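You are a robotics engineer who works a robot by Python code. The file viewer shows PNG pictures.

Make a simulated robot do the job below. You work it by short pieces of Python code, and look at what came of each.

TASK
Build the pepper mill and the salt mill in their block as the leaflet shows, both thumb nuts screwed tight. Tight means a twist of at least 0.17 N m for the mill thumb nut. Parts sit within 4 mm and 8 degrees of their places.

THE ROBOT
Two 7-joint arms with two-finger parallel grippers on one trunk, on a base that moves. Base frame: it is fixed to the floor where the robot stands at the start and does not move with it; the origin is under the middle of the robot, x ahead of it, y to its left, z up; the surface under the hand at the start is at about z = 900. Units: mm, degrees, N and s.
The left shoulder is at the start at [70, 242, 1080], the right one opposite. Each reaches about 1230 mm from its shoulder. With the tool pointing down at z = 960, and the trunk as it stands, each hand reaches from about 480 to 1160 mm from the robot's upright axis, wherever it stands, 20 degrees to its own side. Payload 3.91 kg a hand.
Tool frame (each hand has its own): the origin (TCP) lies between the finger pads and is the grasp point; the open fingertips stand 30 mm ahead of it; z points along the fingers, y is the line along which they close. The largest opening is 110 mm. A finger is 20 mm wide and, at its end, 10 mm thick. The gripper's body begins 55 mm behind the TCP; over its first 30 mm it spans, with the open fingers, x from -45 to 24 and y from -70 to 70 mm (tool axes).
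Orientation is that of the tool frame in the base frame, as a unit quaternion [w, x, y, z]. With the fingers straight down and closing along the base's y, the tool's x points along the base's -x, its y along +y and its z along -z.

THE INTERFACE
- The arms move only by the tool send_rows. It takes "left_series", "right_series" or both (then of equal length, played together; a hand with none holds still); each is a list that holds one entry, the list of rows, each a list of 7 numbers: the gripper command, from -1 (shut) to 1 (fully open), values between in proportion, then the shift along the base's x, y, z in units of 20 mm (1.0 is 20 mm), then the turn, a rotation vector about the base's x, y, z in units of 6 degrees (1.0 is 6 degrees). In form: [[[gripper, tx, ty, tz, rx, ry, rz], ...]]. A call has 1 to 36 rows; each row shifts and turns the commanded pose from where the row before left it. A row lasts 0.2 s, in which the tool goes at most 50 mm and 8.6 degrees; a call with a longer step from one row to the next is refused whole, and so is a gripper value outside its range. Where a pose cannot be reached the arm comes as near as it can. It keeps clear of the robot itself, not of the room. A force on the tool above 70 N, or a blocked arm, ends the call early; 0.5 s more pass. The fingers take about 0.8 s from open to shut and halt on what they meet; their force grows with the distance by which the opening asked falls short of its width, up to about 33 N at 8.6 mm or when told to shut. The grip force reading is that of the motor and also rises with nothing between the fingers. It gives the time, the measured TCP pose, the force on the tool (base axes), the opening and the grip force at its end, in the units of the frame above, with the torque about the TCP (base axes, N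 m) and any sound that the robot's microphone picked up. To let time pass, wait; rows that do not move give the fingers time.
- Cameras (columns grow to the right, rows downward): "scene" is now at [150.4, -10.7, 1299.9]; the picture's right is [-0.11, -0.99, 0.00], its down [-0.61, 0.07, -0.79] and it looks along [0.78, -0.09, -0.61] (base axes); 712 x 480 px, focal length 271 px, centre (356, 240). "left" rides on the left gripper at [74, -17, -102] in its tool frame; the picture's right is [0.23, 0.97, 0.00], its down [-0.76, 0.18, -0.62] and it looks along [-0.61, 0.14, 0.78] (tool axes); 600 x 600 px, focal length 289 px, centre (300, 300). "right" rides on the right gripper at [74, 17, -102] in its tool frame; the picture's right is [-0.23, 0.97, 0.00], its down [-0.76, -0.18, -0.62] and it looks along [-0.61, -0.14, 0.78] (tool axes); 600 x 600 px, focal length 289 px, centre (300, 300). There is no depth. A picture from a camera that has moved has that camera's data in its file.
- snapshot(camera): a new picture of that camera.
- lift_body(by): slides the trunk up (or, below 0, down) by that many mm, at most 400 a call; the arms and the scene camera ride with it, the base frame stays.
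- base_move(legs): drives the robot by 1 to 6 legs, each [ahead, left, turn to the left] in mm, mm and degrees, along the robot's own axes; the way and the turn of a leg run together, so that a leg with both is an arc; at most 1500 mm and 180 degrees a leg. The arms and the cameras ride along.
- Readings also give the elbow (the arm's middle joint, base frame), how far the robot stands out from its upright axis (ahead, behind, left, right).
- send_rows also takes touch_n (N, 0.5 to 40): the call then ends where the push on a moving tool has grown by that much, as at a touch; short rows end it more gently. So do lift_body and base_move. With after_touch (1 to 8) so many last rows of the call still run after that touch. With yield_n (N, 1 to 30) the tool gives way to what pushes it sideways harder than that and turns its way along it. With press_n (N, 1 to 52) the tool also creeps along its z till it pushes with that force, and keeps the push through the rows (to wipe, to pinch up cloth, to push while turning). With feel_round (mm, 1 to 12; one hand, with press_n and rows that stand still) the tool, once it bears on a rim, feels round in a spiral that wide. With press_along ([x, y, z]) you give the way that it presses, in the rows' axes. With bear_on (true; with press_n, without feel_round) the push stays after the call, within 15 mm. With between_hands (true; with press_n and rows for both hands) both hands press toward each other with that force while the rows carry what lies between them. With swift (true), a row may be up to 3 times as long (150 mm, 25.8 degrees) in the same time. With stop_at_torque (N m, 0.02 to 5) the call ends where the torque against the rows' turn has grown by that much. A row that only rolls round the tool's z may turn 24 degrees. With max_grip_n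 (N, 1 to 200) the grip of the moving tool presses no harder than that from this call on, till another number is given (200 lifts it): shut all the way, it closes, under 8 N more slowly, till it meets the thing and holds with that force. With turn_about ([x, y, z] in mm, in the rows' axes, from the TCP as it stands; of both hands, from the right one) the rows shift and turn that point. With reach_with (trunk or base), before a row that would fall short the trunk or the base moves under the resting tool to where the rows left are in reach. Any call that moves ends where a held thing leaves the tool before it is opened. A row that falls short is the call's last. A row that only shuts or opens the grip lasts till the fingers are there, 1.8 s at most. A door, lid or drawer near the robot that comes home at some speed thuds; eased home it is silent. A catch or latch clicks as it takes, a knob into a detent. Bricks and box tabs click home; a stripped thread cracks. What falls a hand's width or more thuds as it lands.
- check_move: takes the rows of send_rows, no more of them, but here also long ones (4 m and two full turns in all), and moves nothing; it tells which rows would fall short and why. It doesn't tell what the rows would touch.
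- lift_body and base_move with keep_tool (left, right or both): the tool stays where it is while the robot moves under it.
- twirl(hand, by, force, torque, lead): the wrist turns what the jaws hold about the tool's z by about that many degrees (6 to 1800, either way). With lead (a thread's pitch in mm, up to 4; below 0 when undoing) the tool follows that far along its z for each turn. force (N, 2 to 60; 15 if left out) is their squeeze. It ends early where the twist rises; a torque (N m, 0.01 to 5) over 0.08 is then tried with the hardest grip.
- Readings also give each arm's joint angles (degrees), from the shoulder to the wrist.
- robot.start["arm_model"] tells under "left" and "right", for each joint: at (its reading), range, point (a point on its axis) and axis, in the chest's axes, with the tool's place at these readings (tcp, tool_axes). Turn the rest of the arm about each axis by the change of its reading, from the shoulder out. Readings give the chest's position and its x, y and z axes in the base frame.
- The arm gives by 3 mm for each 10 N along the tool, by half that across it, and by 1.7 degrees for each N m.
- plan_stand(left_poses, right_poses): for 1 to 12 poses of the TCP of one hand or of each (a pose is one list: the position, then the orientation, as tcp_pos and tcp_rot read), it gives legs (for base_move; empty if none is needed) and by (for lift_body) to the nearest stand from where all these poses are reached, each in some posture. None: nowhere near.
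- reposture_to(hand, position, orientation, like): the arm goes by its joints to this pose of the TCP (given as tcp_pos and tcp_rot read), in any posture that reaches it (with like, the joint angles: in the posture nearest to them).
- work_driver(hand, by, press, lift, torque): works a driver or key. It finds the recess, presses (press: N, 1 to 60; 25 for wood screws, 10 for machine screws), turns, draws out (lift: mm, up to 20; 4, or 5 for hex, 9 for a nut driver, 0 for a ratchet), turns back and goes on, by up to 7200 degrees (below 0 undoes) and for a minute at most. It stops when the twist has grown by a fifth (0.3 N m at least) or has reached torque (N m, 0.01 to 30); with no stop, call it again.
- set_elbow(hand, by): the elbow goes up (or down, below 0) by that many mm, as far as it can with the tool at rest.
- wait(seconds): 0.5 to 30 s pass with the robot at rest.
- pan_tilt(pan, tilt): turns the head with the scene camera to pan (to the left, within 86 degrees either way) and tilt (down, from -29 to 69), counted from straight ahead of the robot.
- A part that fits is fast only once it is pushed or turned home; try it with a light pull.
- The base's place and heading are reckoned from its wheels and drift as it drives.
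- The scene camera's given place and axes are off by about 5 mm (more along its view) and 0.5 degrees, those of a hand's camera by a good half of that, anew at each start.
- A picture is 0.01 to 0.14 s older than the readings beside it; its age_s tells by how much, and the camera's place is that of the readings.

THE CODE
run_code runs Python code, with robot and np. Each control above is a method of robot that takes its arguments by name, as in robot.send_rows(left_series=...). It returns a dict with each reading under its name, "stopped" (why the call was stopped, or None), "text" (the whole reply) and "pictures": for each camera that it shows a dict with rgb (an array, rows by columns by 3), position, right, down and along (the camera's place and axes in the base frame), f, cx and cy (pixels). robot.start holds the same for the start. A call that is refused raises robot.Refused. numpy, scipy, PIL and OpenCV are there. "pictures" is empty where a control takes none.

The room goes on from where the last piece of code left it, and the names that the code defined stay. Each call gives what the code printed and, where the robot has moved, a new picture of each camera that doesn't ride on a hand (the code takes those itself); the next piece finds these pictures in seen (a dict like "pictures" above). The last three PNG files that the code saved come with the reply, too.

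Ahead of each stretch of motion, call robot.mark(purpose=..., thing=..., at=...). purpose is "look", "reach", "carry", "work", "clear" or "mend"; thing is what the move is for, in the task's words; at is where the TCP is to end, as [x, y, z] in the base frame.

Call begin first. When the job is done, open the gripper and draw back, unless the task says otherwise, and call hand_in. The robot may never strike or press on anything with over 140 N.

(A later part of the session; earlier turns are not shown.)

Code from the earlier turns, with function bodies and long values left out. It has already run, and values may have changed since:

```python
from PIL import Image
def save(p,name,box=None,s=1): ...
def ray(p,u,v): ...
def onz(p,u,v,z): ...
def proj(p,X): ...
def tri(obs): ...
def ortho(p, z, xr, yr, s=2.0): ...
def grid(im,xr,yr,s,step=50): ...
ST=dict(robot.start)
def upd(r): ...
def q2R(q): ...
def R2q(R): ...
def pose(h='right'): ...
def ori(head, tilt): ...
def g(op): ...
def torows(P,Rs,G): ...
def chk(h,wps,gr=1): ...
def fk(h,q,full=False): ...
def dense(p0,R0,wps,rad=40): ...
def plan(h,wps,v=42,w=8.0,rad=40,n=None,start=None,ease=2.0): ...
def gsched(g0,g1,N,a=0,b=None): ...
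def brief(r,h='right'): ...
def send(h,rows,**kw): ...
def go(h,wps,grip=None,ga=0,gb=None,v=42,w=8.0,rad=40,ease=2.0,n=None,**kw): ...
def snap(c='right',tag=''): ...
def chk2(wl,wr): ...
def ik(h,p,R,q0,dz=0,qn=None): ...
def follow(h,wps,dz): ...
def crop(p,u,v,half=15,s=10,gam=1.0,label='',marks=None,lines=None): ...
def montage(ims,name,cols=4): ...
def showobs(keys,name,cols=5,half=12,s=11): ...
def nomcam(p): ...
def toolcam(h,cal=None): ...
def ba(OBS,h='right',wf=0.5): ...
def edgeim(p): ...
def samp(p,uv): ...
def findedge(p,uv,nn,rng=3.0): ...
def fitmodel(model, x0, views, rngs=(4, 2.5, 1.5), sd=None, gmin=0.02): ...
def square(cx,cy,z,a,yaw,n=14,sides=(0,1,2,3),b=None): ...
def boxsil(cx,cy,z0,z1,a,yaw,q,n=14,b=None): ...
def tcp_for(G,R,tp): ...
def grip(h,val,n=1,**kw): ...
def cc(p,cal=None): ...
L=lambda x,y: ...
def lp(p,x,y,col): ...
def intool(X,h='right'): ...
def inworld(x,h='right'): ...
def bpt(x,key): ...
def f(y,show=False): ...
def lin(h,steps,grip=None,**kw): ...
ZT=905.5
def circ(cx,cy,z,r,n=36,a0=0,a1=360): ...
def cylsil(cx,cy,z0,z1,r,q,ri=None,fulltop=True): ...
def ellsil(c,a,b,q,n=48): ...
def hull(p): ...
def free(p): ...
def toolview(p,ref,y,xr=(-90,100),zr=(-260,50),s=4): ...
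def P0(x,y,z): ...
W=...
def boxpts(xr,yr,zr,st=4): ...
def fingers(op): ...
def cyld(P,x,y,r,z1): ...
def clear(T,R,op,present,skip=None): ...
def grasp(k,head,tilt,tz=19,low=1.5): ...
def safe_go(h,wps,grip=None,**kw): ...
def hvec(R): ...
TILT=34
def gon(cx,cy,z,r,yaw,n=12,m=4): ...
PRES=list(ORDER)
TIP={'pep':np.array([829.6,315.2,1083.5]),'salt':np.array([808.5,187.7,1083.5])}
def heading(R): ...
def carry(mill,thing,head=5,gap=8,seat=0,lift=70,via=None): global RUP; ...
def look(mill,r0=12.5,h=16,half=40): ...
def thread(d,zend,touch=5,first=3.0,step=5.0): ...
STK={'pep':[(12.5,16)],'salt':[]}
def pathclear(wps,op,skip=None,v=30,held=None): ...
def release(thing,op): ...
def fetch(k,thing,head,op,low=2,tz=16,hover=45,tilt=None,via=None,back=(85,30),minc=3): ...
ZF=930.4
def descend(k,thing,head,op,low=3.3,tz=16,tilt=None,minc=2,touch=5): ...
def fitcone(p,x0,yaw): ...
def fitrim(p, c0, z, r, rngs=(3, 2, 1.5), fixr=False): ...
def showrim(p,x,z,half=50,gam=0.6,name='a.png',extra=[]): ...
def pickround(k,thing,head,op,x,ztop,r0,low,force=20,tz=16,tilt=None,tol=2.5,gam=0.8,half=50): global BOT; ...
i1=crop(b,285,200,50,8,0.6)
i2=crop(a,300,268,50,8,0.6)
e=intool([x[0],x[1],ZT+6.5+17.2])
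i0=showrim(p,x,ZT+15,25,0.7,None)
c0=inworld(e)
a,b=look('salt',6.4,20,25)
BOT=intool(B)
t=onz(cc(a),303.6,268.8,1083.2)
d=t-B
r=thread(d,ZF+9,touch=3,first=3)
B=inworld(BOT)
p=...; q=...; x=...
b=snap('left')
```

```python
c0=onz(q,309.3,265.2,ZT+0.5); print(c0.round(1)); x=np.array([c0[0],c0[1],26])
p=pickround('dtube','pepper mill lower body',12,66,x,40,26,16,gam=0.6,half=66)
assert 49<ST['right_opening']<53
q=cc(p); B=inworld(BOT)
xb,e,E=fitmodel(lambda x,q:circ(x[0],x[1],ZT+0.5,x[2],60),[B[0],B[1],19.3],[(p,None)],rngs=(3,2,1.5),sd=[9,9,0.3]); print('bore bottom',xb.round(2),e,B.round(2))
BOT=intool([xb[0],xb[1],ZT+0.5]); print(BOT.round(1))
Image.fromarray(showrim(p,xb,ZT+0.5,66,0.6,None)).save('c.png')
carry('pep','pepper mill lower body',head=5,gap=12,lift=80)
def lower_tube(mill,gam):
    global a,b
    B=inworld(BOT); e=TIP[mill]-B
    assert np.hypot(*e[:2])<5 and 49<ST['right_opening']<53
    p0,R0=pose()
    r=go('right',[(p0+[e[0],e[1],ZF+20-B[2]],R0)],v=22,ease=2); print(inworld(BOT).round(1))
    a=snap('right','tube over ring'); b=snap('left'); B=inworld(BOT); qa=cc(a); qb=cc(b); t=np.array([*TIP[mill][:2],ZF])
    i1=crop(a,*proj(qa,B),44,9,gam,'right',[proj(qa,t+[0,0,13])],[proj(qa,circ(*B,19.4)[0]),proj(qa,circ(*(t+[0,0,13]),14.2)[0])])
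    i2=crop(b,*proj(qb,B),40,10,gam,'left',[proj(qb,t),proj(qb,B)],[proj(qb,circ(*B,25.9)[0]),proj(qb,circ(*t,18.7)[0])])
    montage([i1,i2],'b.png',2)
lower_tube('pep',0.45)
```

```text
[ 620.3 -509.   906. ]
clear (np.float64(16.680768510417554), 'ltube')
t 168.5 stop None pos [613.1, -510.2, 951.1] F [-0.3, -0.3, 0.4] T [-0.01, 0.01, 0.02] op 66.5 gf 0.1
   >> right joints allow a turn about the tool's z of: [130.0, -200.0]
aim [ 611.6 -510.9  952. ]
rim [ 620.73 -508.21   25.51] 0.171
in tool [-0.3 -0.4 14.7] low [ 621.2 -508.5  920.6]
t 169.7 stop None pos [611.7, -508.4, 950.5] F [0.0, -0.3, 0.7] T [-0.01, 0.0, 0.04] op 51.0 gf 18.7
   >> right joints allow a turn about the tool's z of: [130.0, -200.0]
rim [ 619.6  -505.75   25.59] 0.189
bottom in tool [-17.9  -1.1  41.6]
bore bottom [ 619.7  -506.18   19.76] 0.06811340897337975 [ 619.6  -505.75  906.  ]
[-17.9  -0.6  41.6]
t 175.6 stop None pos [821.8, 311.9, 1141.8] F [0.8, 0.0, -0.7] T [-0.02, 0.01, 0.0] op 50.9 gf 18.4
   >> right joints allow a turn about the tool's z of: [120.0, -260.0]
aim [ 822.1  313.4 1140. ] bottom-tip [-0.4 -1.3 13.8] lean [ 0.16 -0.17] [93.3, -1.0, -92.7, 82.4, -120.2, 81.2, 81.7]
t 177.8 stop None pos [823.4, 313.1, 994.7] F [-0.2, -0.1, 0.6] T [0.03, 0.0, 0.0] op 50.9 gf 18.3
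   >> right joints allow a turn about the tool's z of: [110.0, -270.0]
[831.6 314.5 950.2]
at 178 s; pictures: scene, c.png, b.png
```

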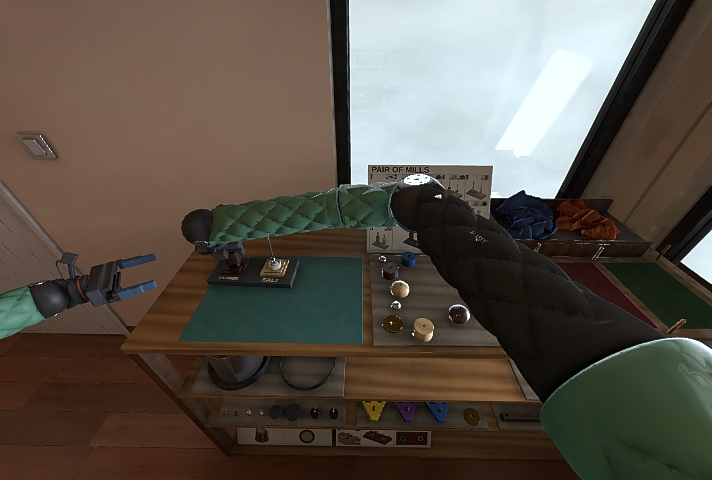

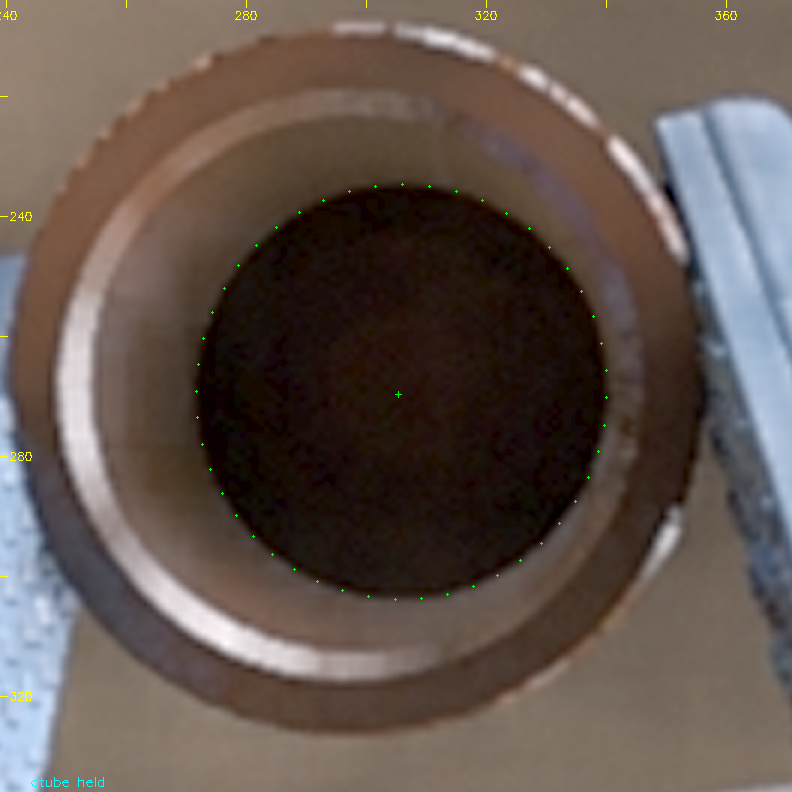

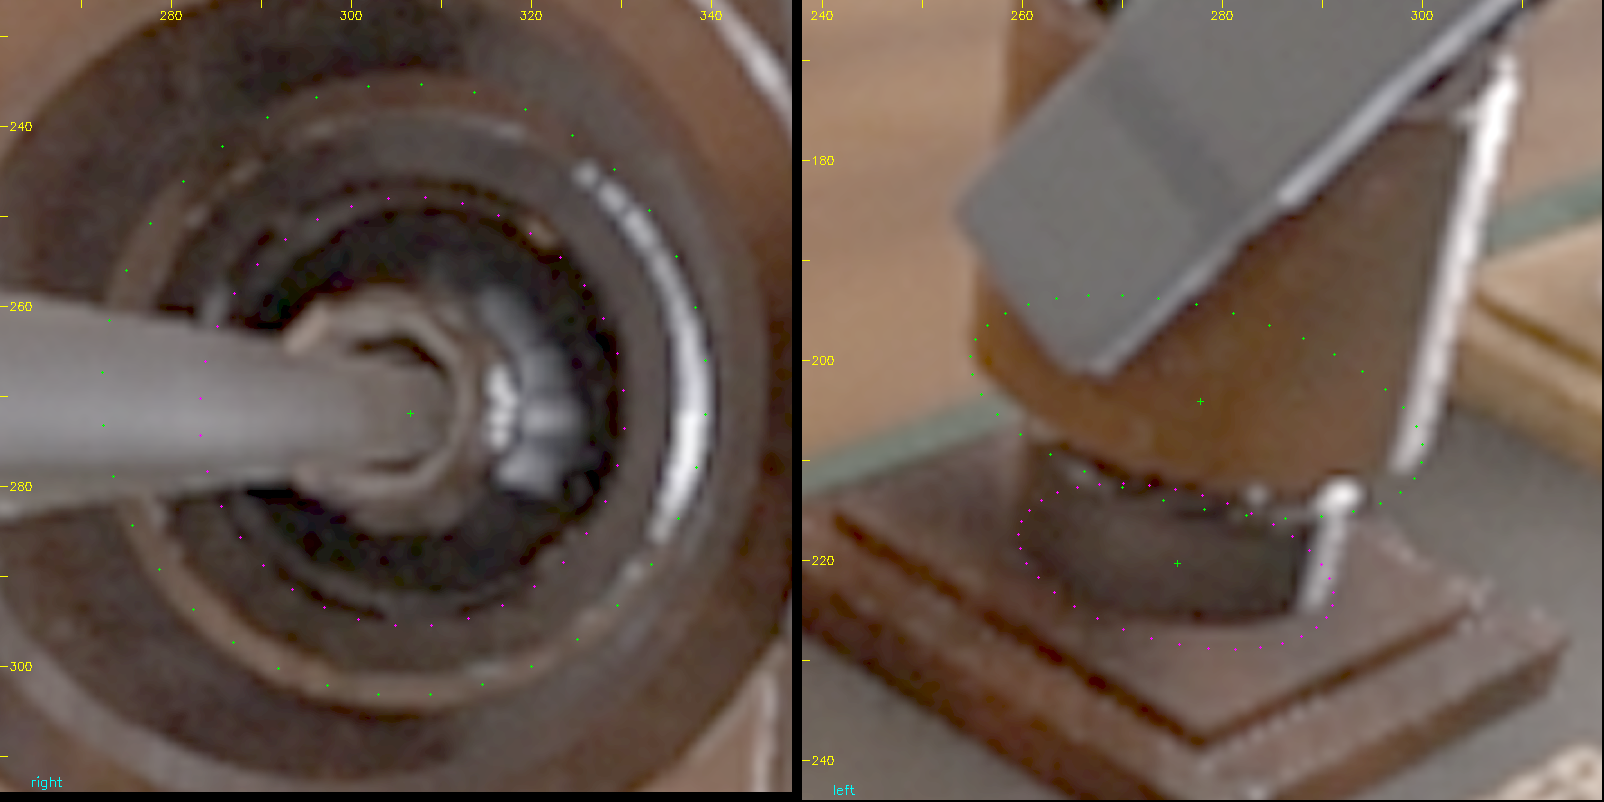

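```python
r=thread([-0.2,0,0],ZF-3,touch=4,first=4)
B=inworld(BOT); print('above foot',B[2]-ZF)
if B[2]<ZF+2.5:
    STK['pep']=[(26,40)]
    release('pepper mill lower body',68)
    p=fetch('ltube','salt mill lower body',10,68,low=16,hover=42,back=(90,45)); q=cc(p)
    x=fitrim(p,W['ltube'],ZT+40,26,rngs=(6,4,2,1.5)); showrim(p,x,ZT+40,66,0.9,extra=[proj(q,circ(x[0],x[1],ZT,20)[0])])
b=snap('left'); save(b,'c.png',(200,130,400,280),5)
```

```text
t 179.7 stop stopped in row 6 (right hand): the force on the tool changed by as much as was asked; the commanded pose now lies on the row's line, as far along as the tool got pos [822.6, 313.2, 973.8] F [0.5, 0.1, 0.1] T [0.0, -0.02, -0.02] op 50.9 gf 18.2
   >> right joints allow a turn about the tool's z of: [110.0, -270.0] | stopped in row 6 (right hand): the force on the tool changed by as much as was asked; the commanded pose now lies on the row's line, as far along as the tool got
bottom now [830.8 314.6 929.3] asked 927.4
above foot -1.10366148038554
t 180.5 stop None pos [822.7, 313.0, 973.9] F [0.2, 0.4, 0.3] T [0.03, -0.01, 0.0] op 67.6 gf 0.0
   >> right joints allow a turn about the tool's z of: [110.0, -270.0]
path [('pep stack', 7.0), ('pep rod', 15.3), ('dhead', 36.9), ('lhead', 49.0), ('salt rod', 52.4)] grasp (np.float64(25.037719701221352), 'dhead')
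t 186.0 stop None pos [583.5, -422.0, 993.4] F [0.3, 0.4, -0.2] T [-0.03, -0.04, 0.0] op 67.6 gf 0.1
   >> right joints allow a turn about the tool's z of: [120.0, -220.0]
aim [ 584.3 -423.7  994. ] [88.1, 87.4, -108.4, 134.4, -131.8, 50.8, 51.4]
rim [ 592.09 -421.06   26.11] 0.158
at 186 s; pictures: scene, a.png, c.png
```

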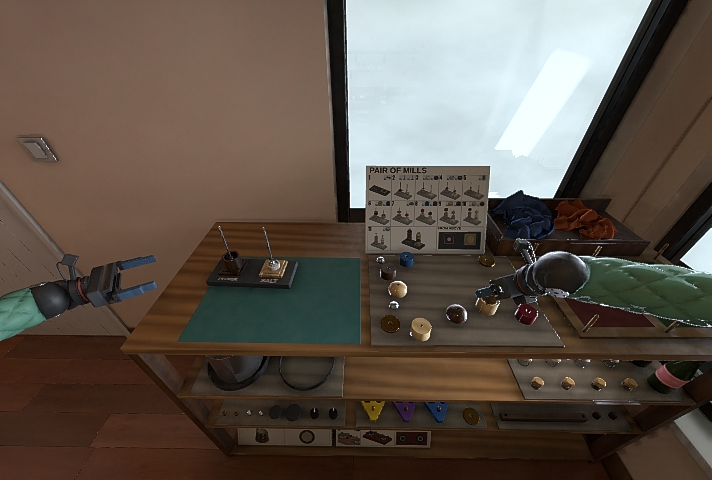

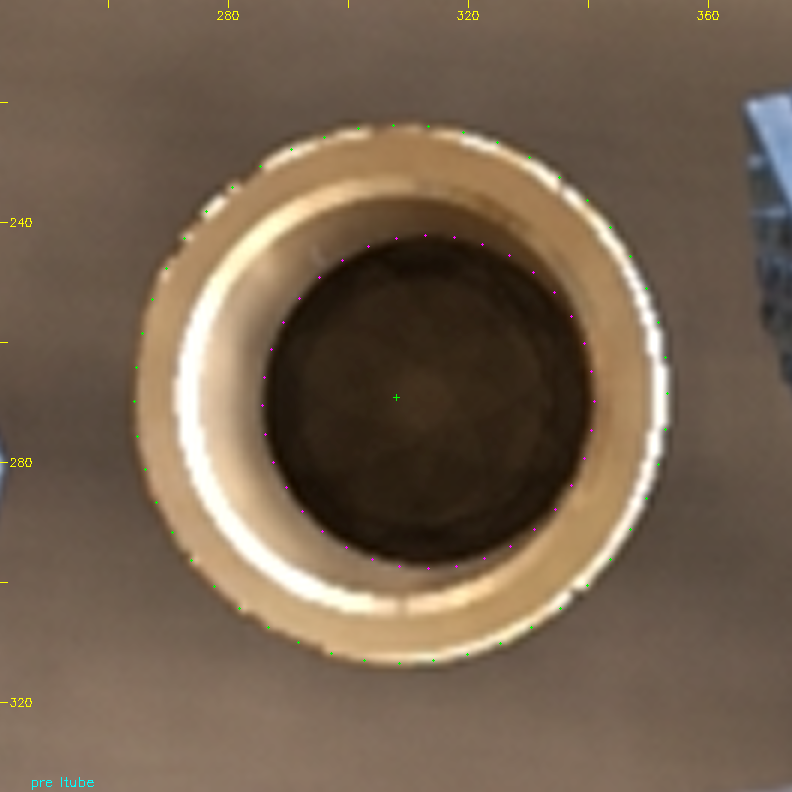

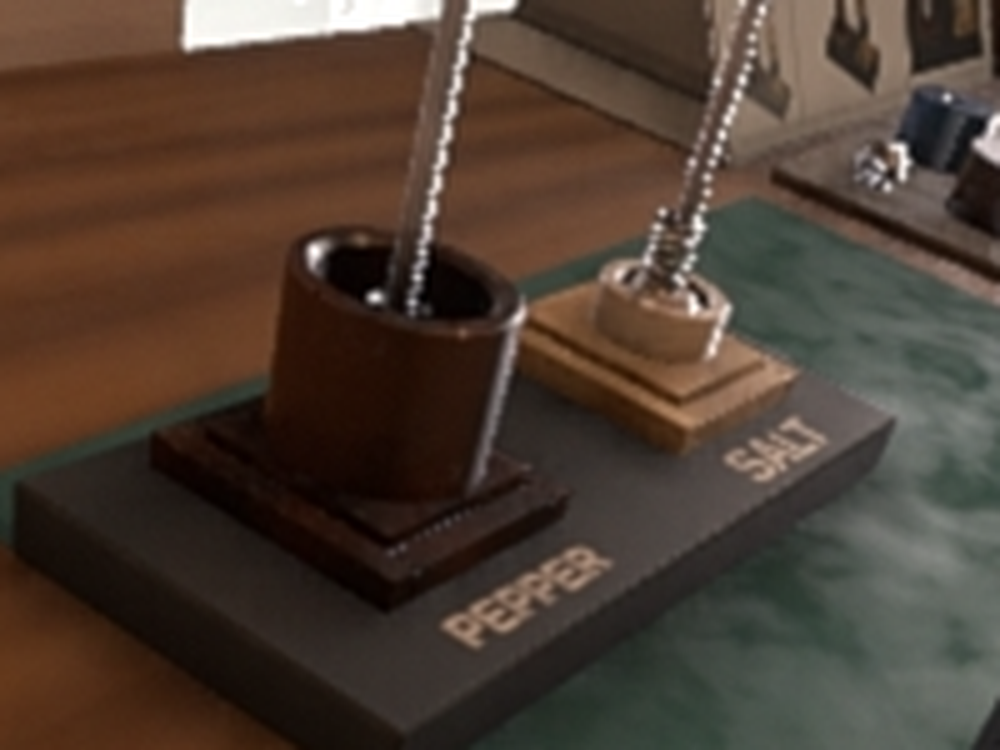

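```python
p=pickround('ltube','salt mill lower body',10,66,x,40,26.1,16,gam=0.9,half=66)
assert 49<ST['right_opening']<53
q=cc(p); B=inworld(BOT)
xb,e,E=fitmodel(lambda x,q:circ(x[0],x[1],ZT+0.5,x[2],60),[B[0],B[1],19.8],[(p,None)],rngs=(3,2,1.5),sd=[9,9,0.3]); print('bore bottom',xb.round(2),e,B.round(2))
BOT=intool([xb[0],xb[1],ZT+0.5]); print(BOT.round(1))
Image.fromarray(showrim(p,xb,ZT+0.5,66,0.8,None)).save('c.png')
carry('salt','salt mill lower body',head=5,gap=12,lift=80)
lower_tube('salt',0.7)
```

```text
clear (np.float64(24.904808229844893), 'dhead')
t 188.2 stop None pos [584.1, -423.3, 952.9] F [0.1, 0.7, 0.1] T [0.03, -0.02, 0.02] op 67.0 gf 0.1
   >> right joints allow a turn about the tool's z of: [110.0, -230.0]
aim [ 583.3 -422.6  952. ]
rim [ 592.75 -420.8    26.1 ] 0.133
in tool [-0.5 -1.  16.8] low [ 592.5 -421.9  922.4]
t 189.4 stop None pos [584.0, -425.1, 953.2] F [1.1, 0.7, 0.9] T [0.01, 0.0, -0.02] op 50.0 gf 19.3
   >> right joints allow a turn about the tool's z of: [110.0, -230.0]
rim [ 592.8  -423.42   25.98] 0.133
bottom in tool [-18.8  -0.1  44.2]
bore bottom [ 592.84 -423.37   19.73] 0.11514878632831702 [ 592.8  -423.42  906.  ]
[-18.7  -0.1  44.3]
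t 194.4 stop None pos [798.1, 185.0, 1142.5] F [-0.6, -1.3, 0.7] T [0.01, 0.03, -0.01] op 50.0 gf 19.3
   >> right joints allow a turn about the tool's z of: [120.0, -260.0]
aim [ 798.4  185.1 1142.7] bottom-tip [-0.   0.1 11.9] lean [-0.36 -0.26] [96.9, 12.3, -97.2, 98.4, -118.9, 78.9, 86.3]
t 196.5 stop None pos [797.1, 187.6, 997.1] F [-0.3, 0.3, -0.1] T [0.0, 0.0, 0.01] op 50.0 gf 19.7
   >> right joints allow a turn about the tool's z of: [110.0, -280.0]
[806.4 188.7 950. ]
at 197 s; pictures: scene, c.png, b.png
```

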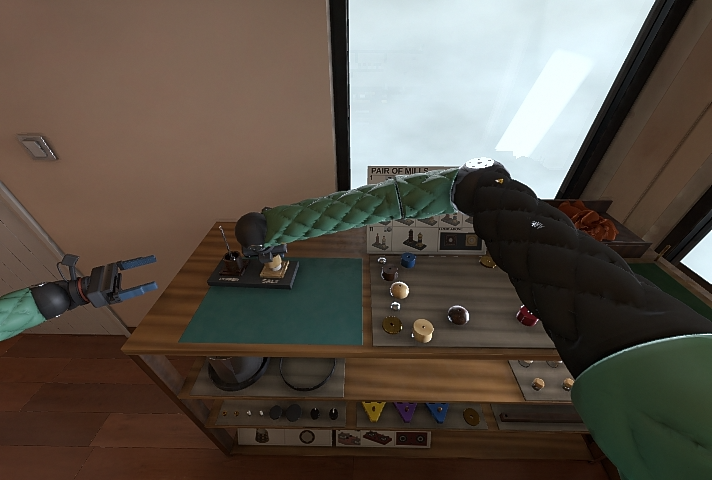

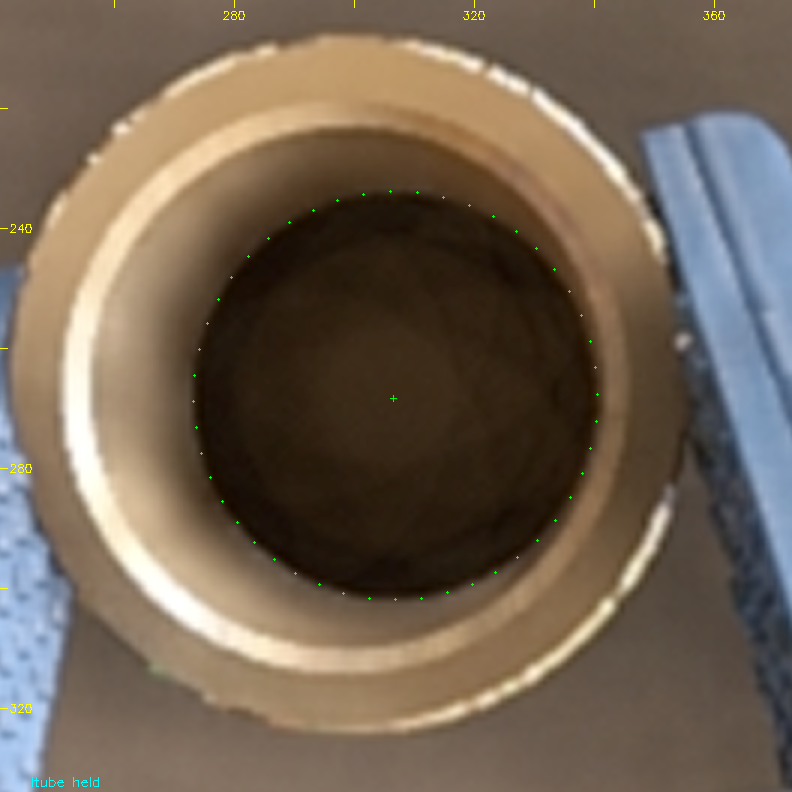

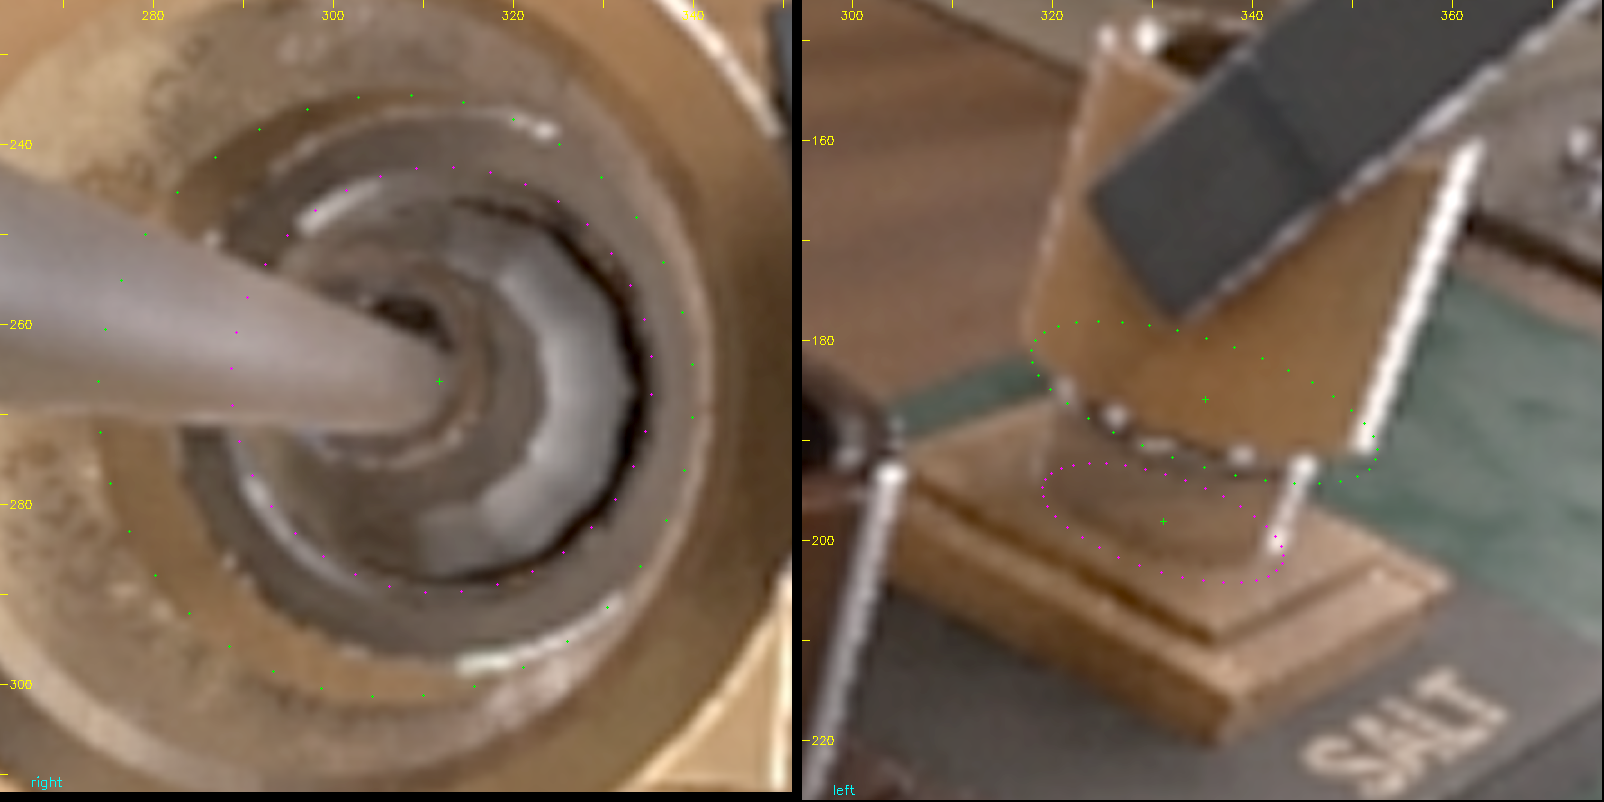

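```python
B=inworld(BOT); t=onz(cc(a),313.0,267.0,ZF+13); d=t-B; print(t.round(1),d.round(2))
r=thread(d,ZF-3.5,touch=4,first=3)
B=inworld(BOT); print('above foot',B[2]-ZF)
for k in('plateA','plateB'):
    print(k,[(hd,)+tuple(np.round(c_[0]) if i==0 else c_[1] for i in(0,1)) for hd in range(-30,61,10) for c_ in [clear(*grasp(k,hd,TILT,16,3.3),64,PRES,k)]])
```

```text
[806.9 185.3 943.4] [ 0.58 -3.35 -6.56]
t 198.7 stop stopped in row 7 (right hand): the force on the tool changed by as much as was asked; the commanded pose now lies on the row's line, as far along as the tool got pos [799.8, 182.9, 978.4] F [-0.4, 0.2, 0.4] T [0.0, -0.03, 0.0] op 50.0 gf 19.4
   >> right joints allow a turn about the tool's z of: [110.0, -280.0] | stopped in row 7 (right hand): the force on the tool changed by as much as was asked; the commanded pose now lies on the row's line, as far along as the tool got
bottom now [809.1 184.  931.3] asked 926.9
above foot 0.8620646417523403
plateA [(-30, np.float64(6.0), 'lup'), (-20, np.float64(6.0), 'lup'), (-10, np.float64(3.0), 'lup'), (0, np.float64(3.0), 'lup'), (10, np.float64(6.0), 'lup'), (20, np.float64(11.0), 'lup'), (30, np.float64(9.0), 'nutA'), (40, np.float64(3.0), 'nutA'), (50, np.float64(-0.0), 'nutA'), (60, np.float64(1.0), 'nutA')]
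plateB [(-30, np.float64(28.0), 'leaflet'), (-20, np.float64(34.0), 'leaflet'), (-10, np.float64(40.0), 'leaflet'), (0, np.float64(38.0), 'leaflet'), (10, np.float64(32.0), 'leaflet'), (20, np.float64(27.0), 'leaflet'), (30, np.float64(23.0), 'leaflet'), (40, np.float64(19.0), 'leaflet'), (50, np.float64(17.0), 'leaflet'), (60, np.float64(16.0), 'leaflet')]
at 199 s; pictures: scene
```

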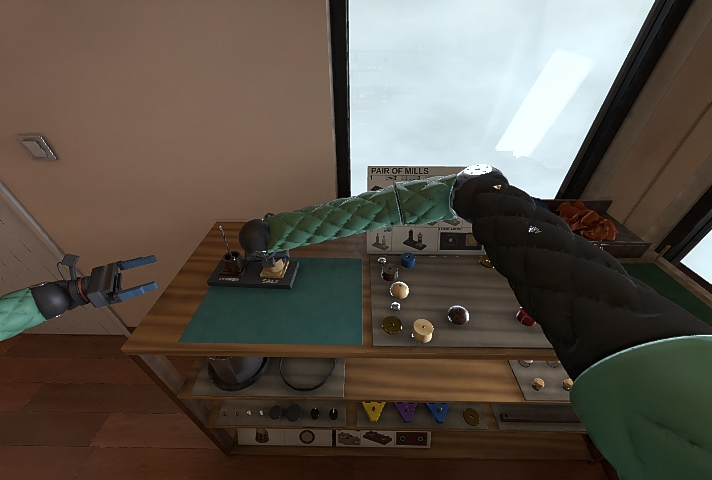

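```python
STK['salt']=[(26,40)]
release('salt mill lower body',66)
p=fetch('plateA','pepper mill brass plate',23,66,low=3.3,hover=46,back=(90,45)); q=cc(p)
x=fitrim(p,W['plateA'],ZT+6,26,rngs=(6,4,2,1.5)); showrim(p,x,ZT+6,66,0.8)
save(p,'b.png',(0,0,600,380),2)
b=snap('left'); save(b,'c.png',(200,130,400,280),5)
```

```text
t 199.4 stop None pos [799.9, 183.0, 978.7] F [-0.9, -0.3, 0.1] T [-0.02, -0.02, -0.02] op 66.0 gf 0.0
   >> right joints allow a turn about the tool's z of: [110.0, -280.0]
path [('salt stack', 4.6), ('salt rod', 15.5), ('lup', 38.7), ('nutA', 40.8), ('lhead', 59.8)] grasp (np.float64(12.533679743067093), 'lup')
t 202.6 stop None pos [559.9, -148.4, 984.2] F [0.1, -1.0, -0.2] T [0.01, 0.01, -0.03] op 66.0 gf 0.0
   >> right joints allow a turn about the tool's z of: [170.0, -270.0]
aim [ 560.3 -148.5  985.3] [91.1, 55.3, -115.4, 141.2, -144.1, 63.4, 78.3]
rim [ 569.5  -143.47   25.99] 0.195
at 203 s; pictures: scene, a.png, b.png, c.png
```

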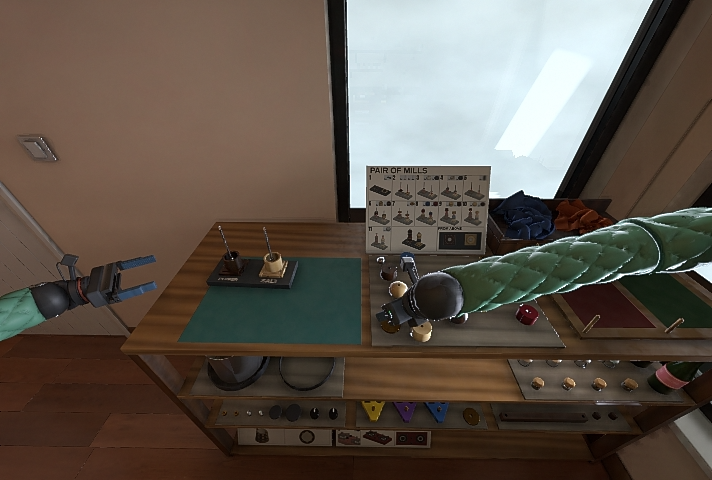

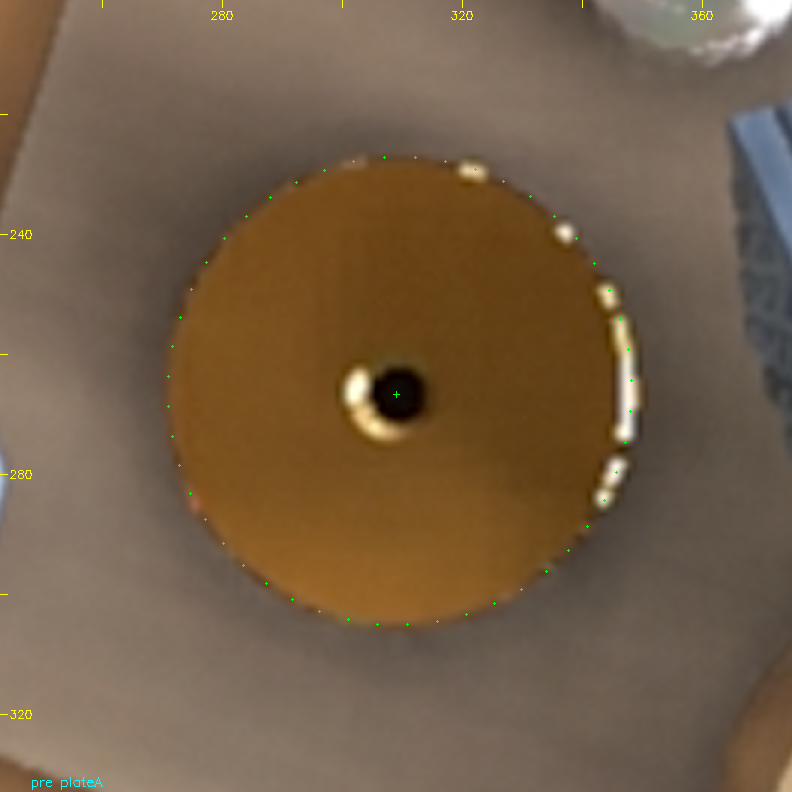

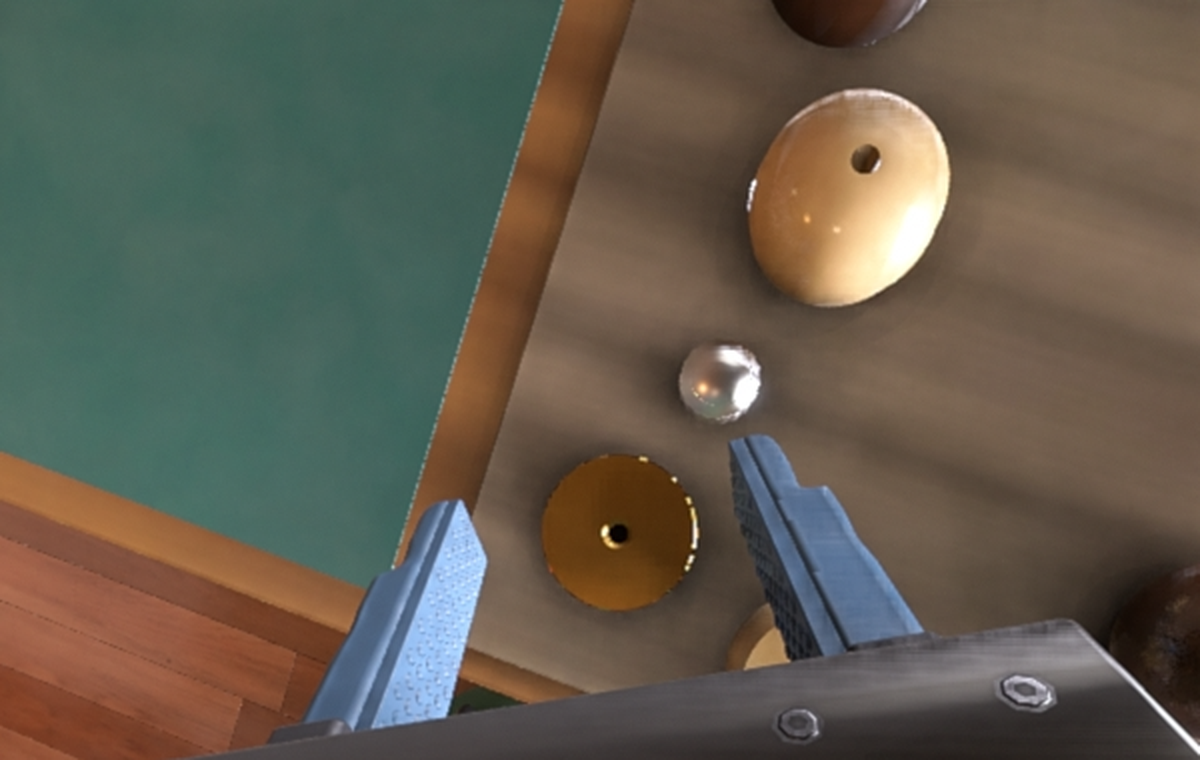

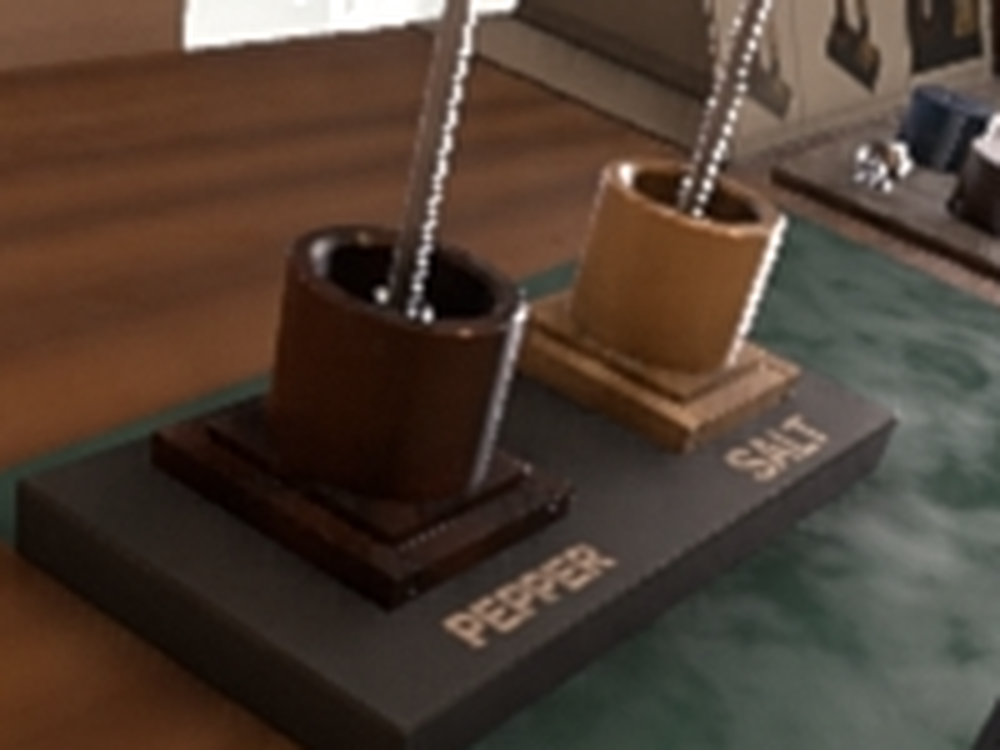

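```python
for uv in((364,333),(369,317),(383,302)):
    P_=onz(q,*uv,ZT+2); print(P_.round(1),np.hypot(*(P_[:2]-W['lup'][:2])).round(1))
xn=fitmodel(lambda x,q:ellsil(np.array([x[0],x[1],ZT+10]),x[2],x[2],q),[623,-163,12.5],[(p,free(p))],rngs=(5,3,2))[0]; print('nutA',xn.round(1)); W['nutA'][:2]=xn[:2]
W['plateA'][:2]=x[:2]
r=descend('plateA','pepper mill brass plate',23,64,low=1.0,touch=3)
p=snap('right','at plateA'); x=fitrim(p,x,ZT+6,26,rngs=(5,3,2,1.5),fixr=True)
e=intool([x[0],x[1],inworld([-10,0,30])[2]]); print('axis at low corner, in tool',e.round(1),'low',inworld([-10,0,30]).round(1))
showrim(p,x,ZT+6,80,0.8)
```

```text
[ 533.2 -189.5  907.5] 26.1
[ 544.7 -190.2  907.5] 27.1
[ 556.7 -196.8  907.5] 28.6
nutA [ 622.3 -165.1   12.4]
clear (np.float64(11.08380728908853), 'nutA')
t 205.3 stop stopped in row 7 (right hand): the force on the tool changed by as much as was asked; the commanded pose now lies on the row's line, as far along as the tool got pos [559.8, -147.2, 939.6] F [-1.2, -1.2, 1.6] T [0.02, -0.02, 0.02] op 64.9 gf 0.0
   >> right joints allow a turn about the tool's z of: [160.0, -280.0] | stopped in row 7 (right hand): the force on the tool changed by as much as was asked; the commanded pose now lies on the row's line, as far along as the tool got
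aim [ 561.3 -147.   937. ]
rim [ 568.68 -143.     26.  ] 0.383
axis at low corner, in tool [-9.  -0.5 30.7] low [ 567.8 -143.9  909.2]
at 205 s; pictures: scene, a.png
```

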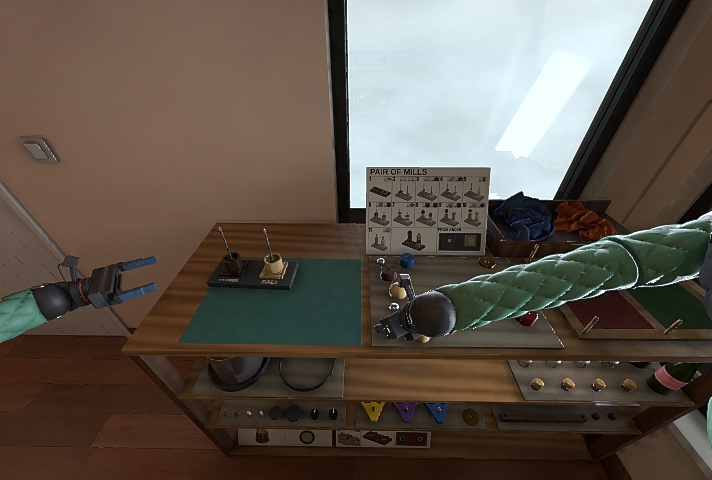

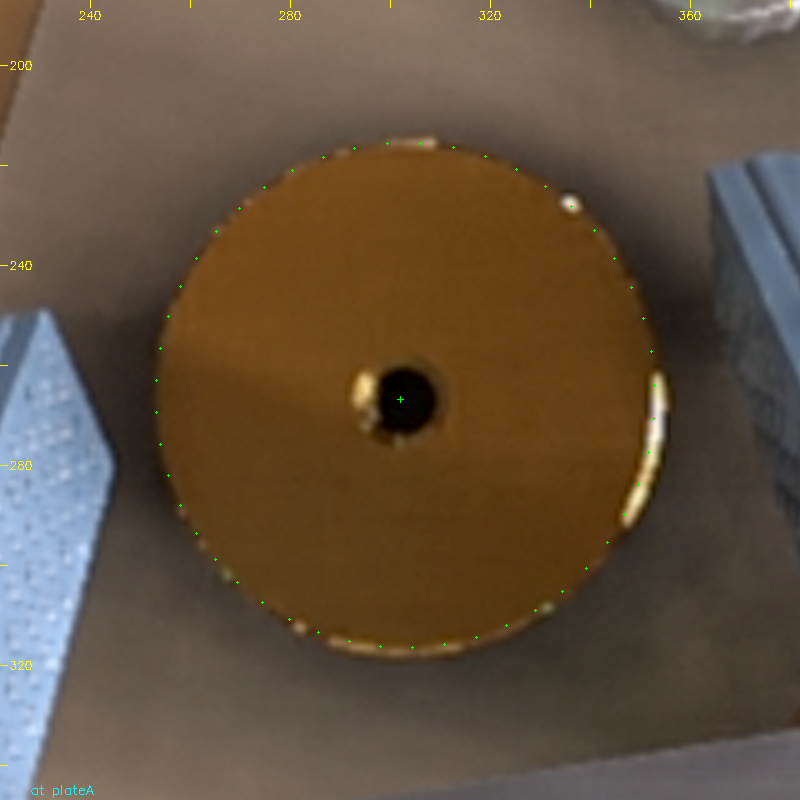

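```python
def closeround(k,x,ztop,r0,force,gam=0.8,half=80,zb=0.5):
    global BOT
    e=intool([x[0],x[1],ZT+ztop]); e[1]=-0.3
    r=send('right',[[-1,0,0,0,0,0,0]],max_grip_n=force)
    p=snap('right',k+' held'); x=fitrim(p,inworld(e),ZT+ztop,r0,rngs=(3,2,1.5),fixr=False)
    BOT=intool([x[0],x[1],ZT+zb]); print('bottom in tool',BOT.round(1),'low',inworld([-10,0,30]).round(1))
    montage([showrim(p,x,ZT+ztop,half,gam,None)],'c.png',1)
    if k in PRES: PRES.remove(k)
    return p
p=closeround('plateA',x,7,26,25,zb=1.5)
assert 49<ST['right_opening']<53
carry('pep','pepper mill brass plate',head=5,gap=8,lift=90)
a,b=look('pep',26,6,25)
```

```text
t 206.3 stop None pos [559.7, -147.2, 939.5] F [-0.2, 0.0, 0.5] T [0.02, 0.01, 0.03] op 50.1 gf 21.8
   >> right joints allow a turn about the tool's z of: [160.0, -280.0]
rim [ 568.73 -143.12   25.91] 0.238
bottom in tool [-10.1  -0.2  32.4] low [ 567.6 -143.8  909.1]
t 210.1 stop None pos [820.4, 314.9, 1124.0] F [-0.3, -0.3, -0.3] T [0.0, 0.01, 0.0] op 50.1 gf 21.5
   >> right joints allow a turn about the tool's z of: [110.0, -260.0]
aim [ 820.5  313.5 1124. ] bottom-tip [0.1 1.2 8. ] lean [-0.27  0.16] [95.6, -1.7, -98.5, 82.5, -118.5, 76.9, 85.2]
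at 210 s; pictures: scene, c.png, a.png
```

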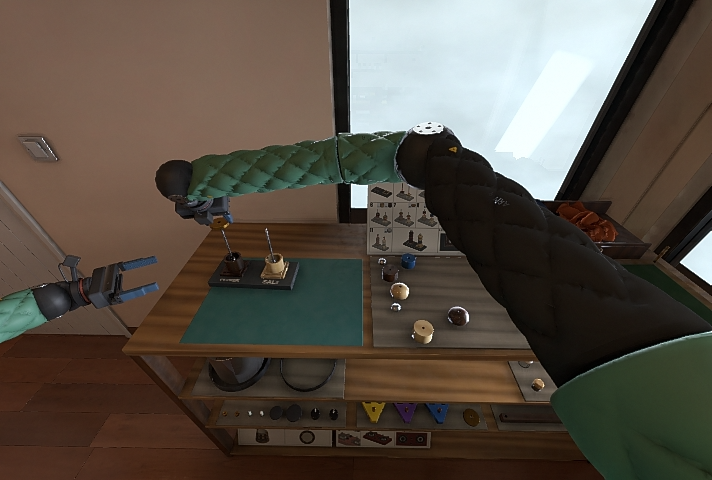

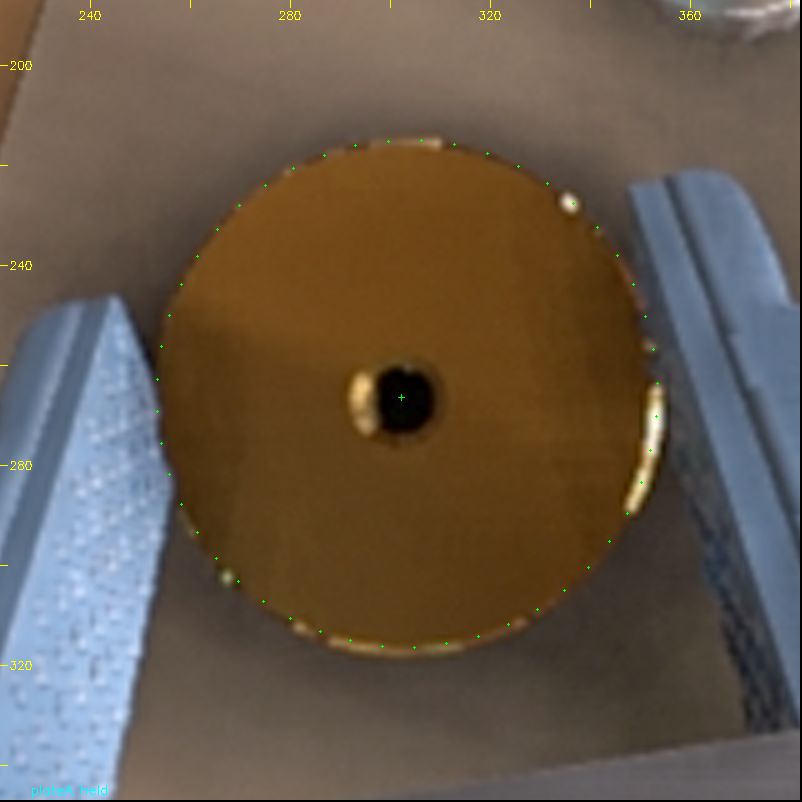

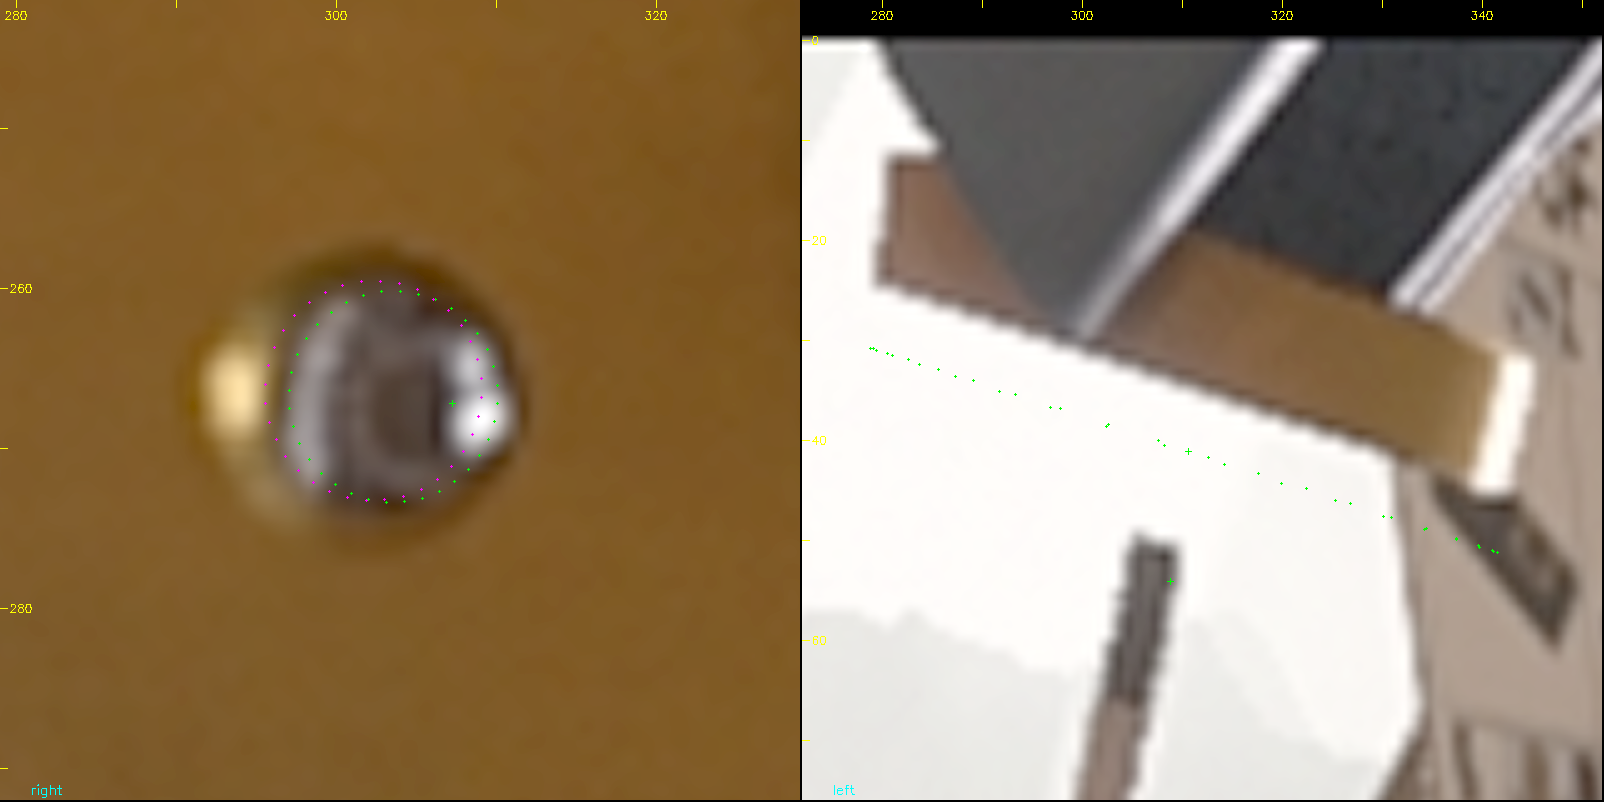

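```python
B=inworld(BOT); t=onz(cc(a),305.1,267.6,B[2]-9.2); d=t-B; print(t.round(1),d.round(2))
r=thread(d+[0.4,0,0],ZF+35,touch=4,first=4)
B=inworld(BOT); print('above foot',B[2]-ZF)
if B[2]<ZF+44 and r['stopped']:
    STK['pep']=[(26,49)]
    release('pepper mill brass plate',66)
    p=fetch('plateB','salt mill brass plate',3,66,low=3.3,hover=42,back=(90,30)); q=cc(p)
    x=fitrim(p,W['plateB'],ZT+8,26,rngs=(6,4,2,1.5)); showrim(p,x,ZT+8,66,0.8)
b=snap('left'); save(b,'c.png',(200,130,400,280),5)
```

```text
[ 830.3  316.  1082.3] [-0.13  0.13 -9.2 ]
t 216.1 stop stopped in row 27 (right hand): the force on the tool changed by as much as was asked; the commanded pose now lies on the row's line, as far along as the tool got pos [824.3, 315.4, 1002.6] F [-1.4, 0.3, 2.0] T [0.02, -0.02, 0.01] op 49.0 gf 20.3
   >> right joints allow a turn about the tool's z of: [110.0, -270.0] | stopped in row 27 (right hand): the force on the tool changed by as much as was asked; the commanded pose now lies on the row's line, as far along as the tool got
bottom now [834.1 316.4 970.1] asked 965.4
above foot 39.68238494354625
t 216.9 stop None pos [822.8, 313.9, 1002.9] F [-0.3, 0.6, -0.4] T [0.02, -0.03, 0.03] op 66.3 gf 0.0
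   >> right joints allow a turn about the tool's z of: [110.0, -270.0]
path [('pep stack', 7.0), ('pep rod', 15.6), ('salt rod', 39.4), ('salt stack', 42.1), ('dup', 48.5)] grasp (np.float64(36.19899377118152), 'leaflet')
t 222.7 stop None pos [763.9, -516.0, 982.4] F [0.4, 0.4, 0.4] T [-0.01, 0.03, 0.01] op 66.3 gf 0.1
   >> right joints allow a turn about the tool's z of: [130.0, -220.0]
aim [ 766.7 -517.9  981.3] [98.1, 75.1, -117.8, 109.1, -120.0, 42.8, 45.6]
rim [ 774.   -516.67   26.16] 0.238
at 223 s; pictures: scene, a.png, c.png
```

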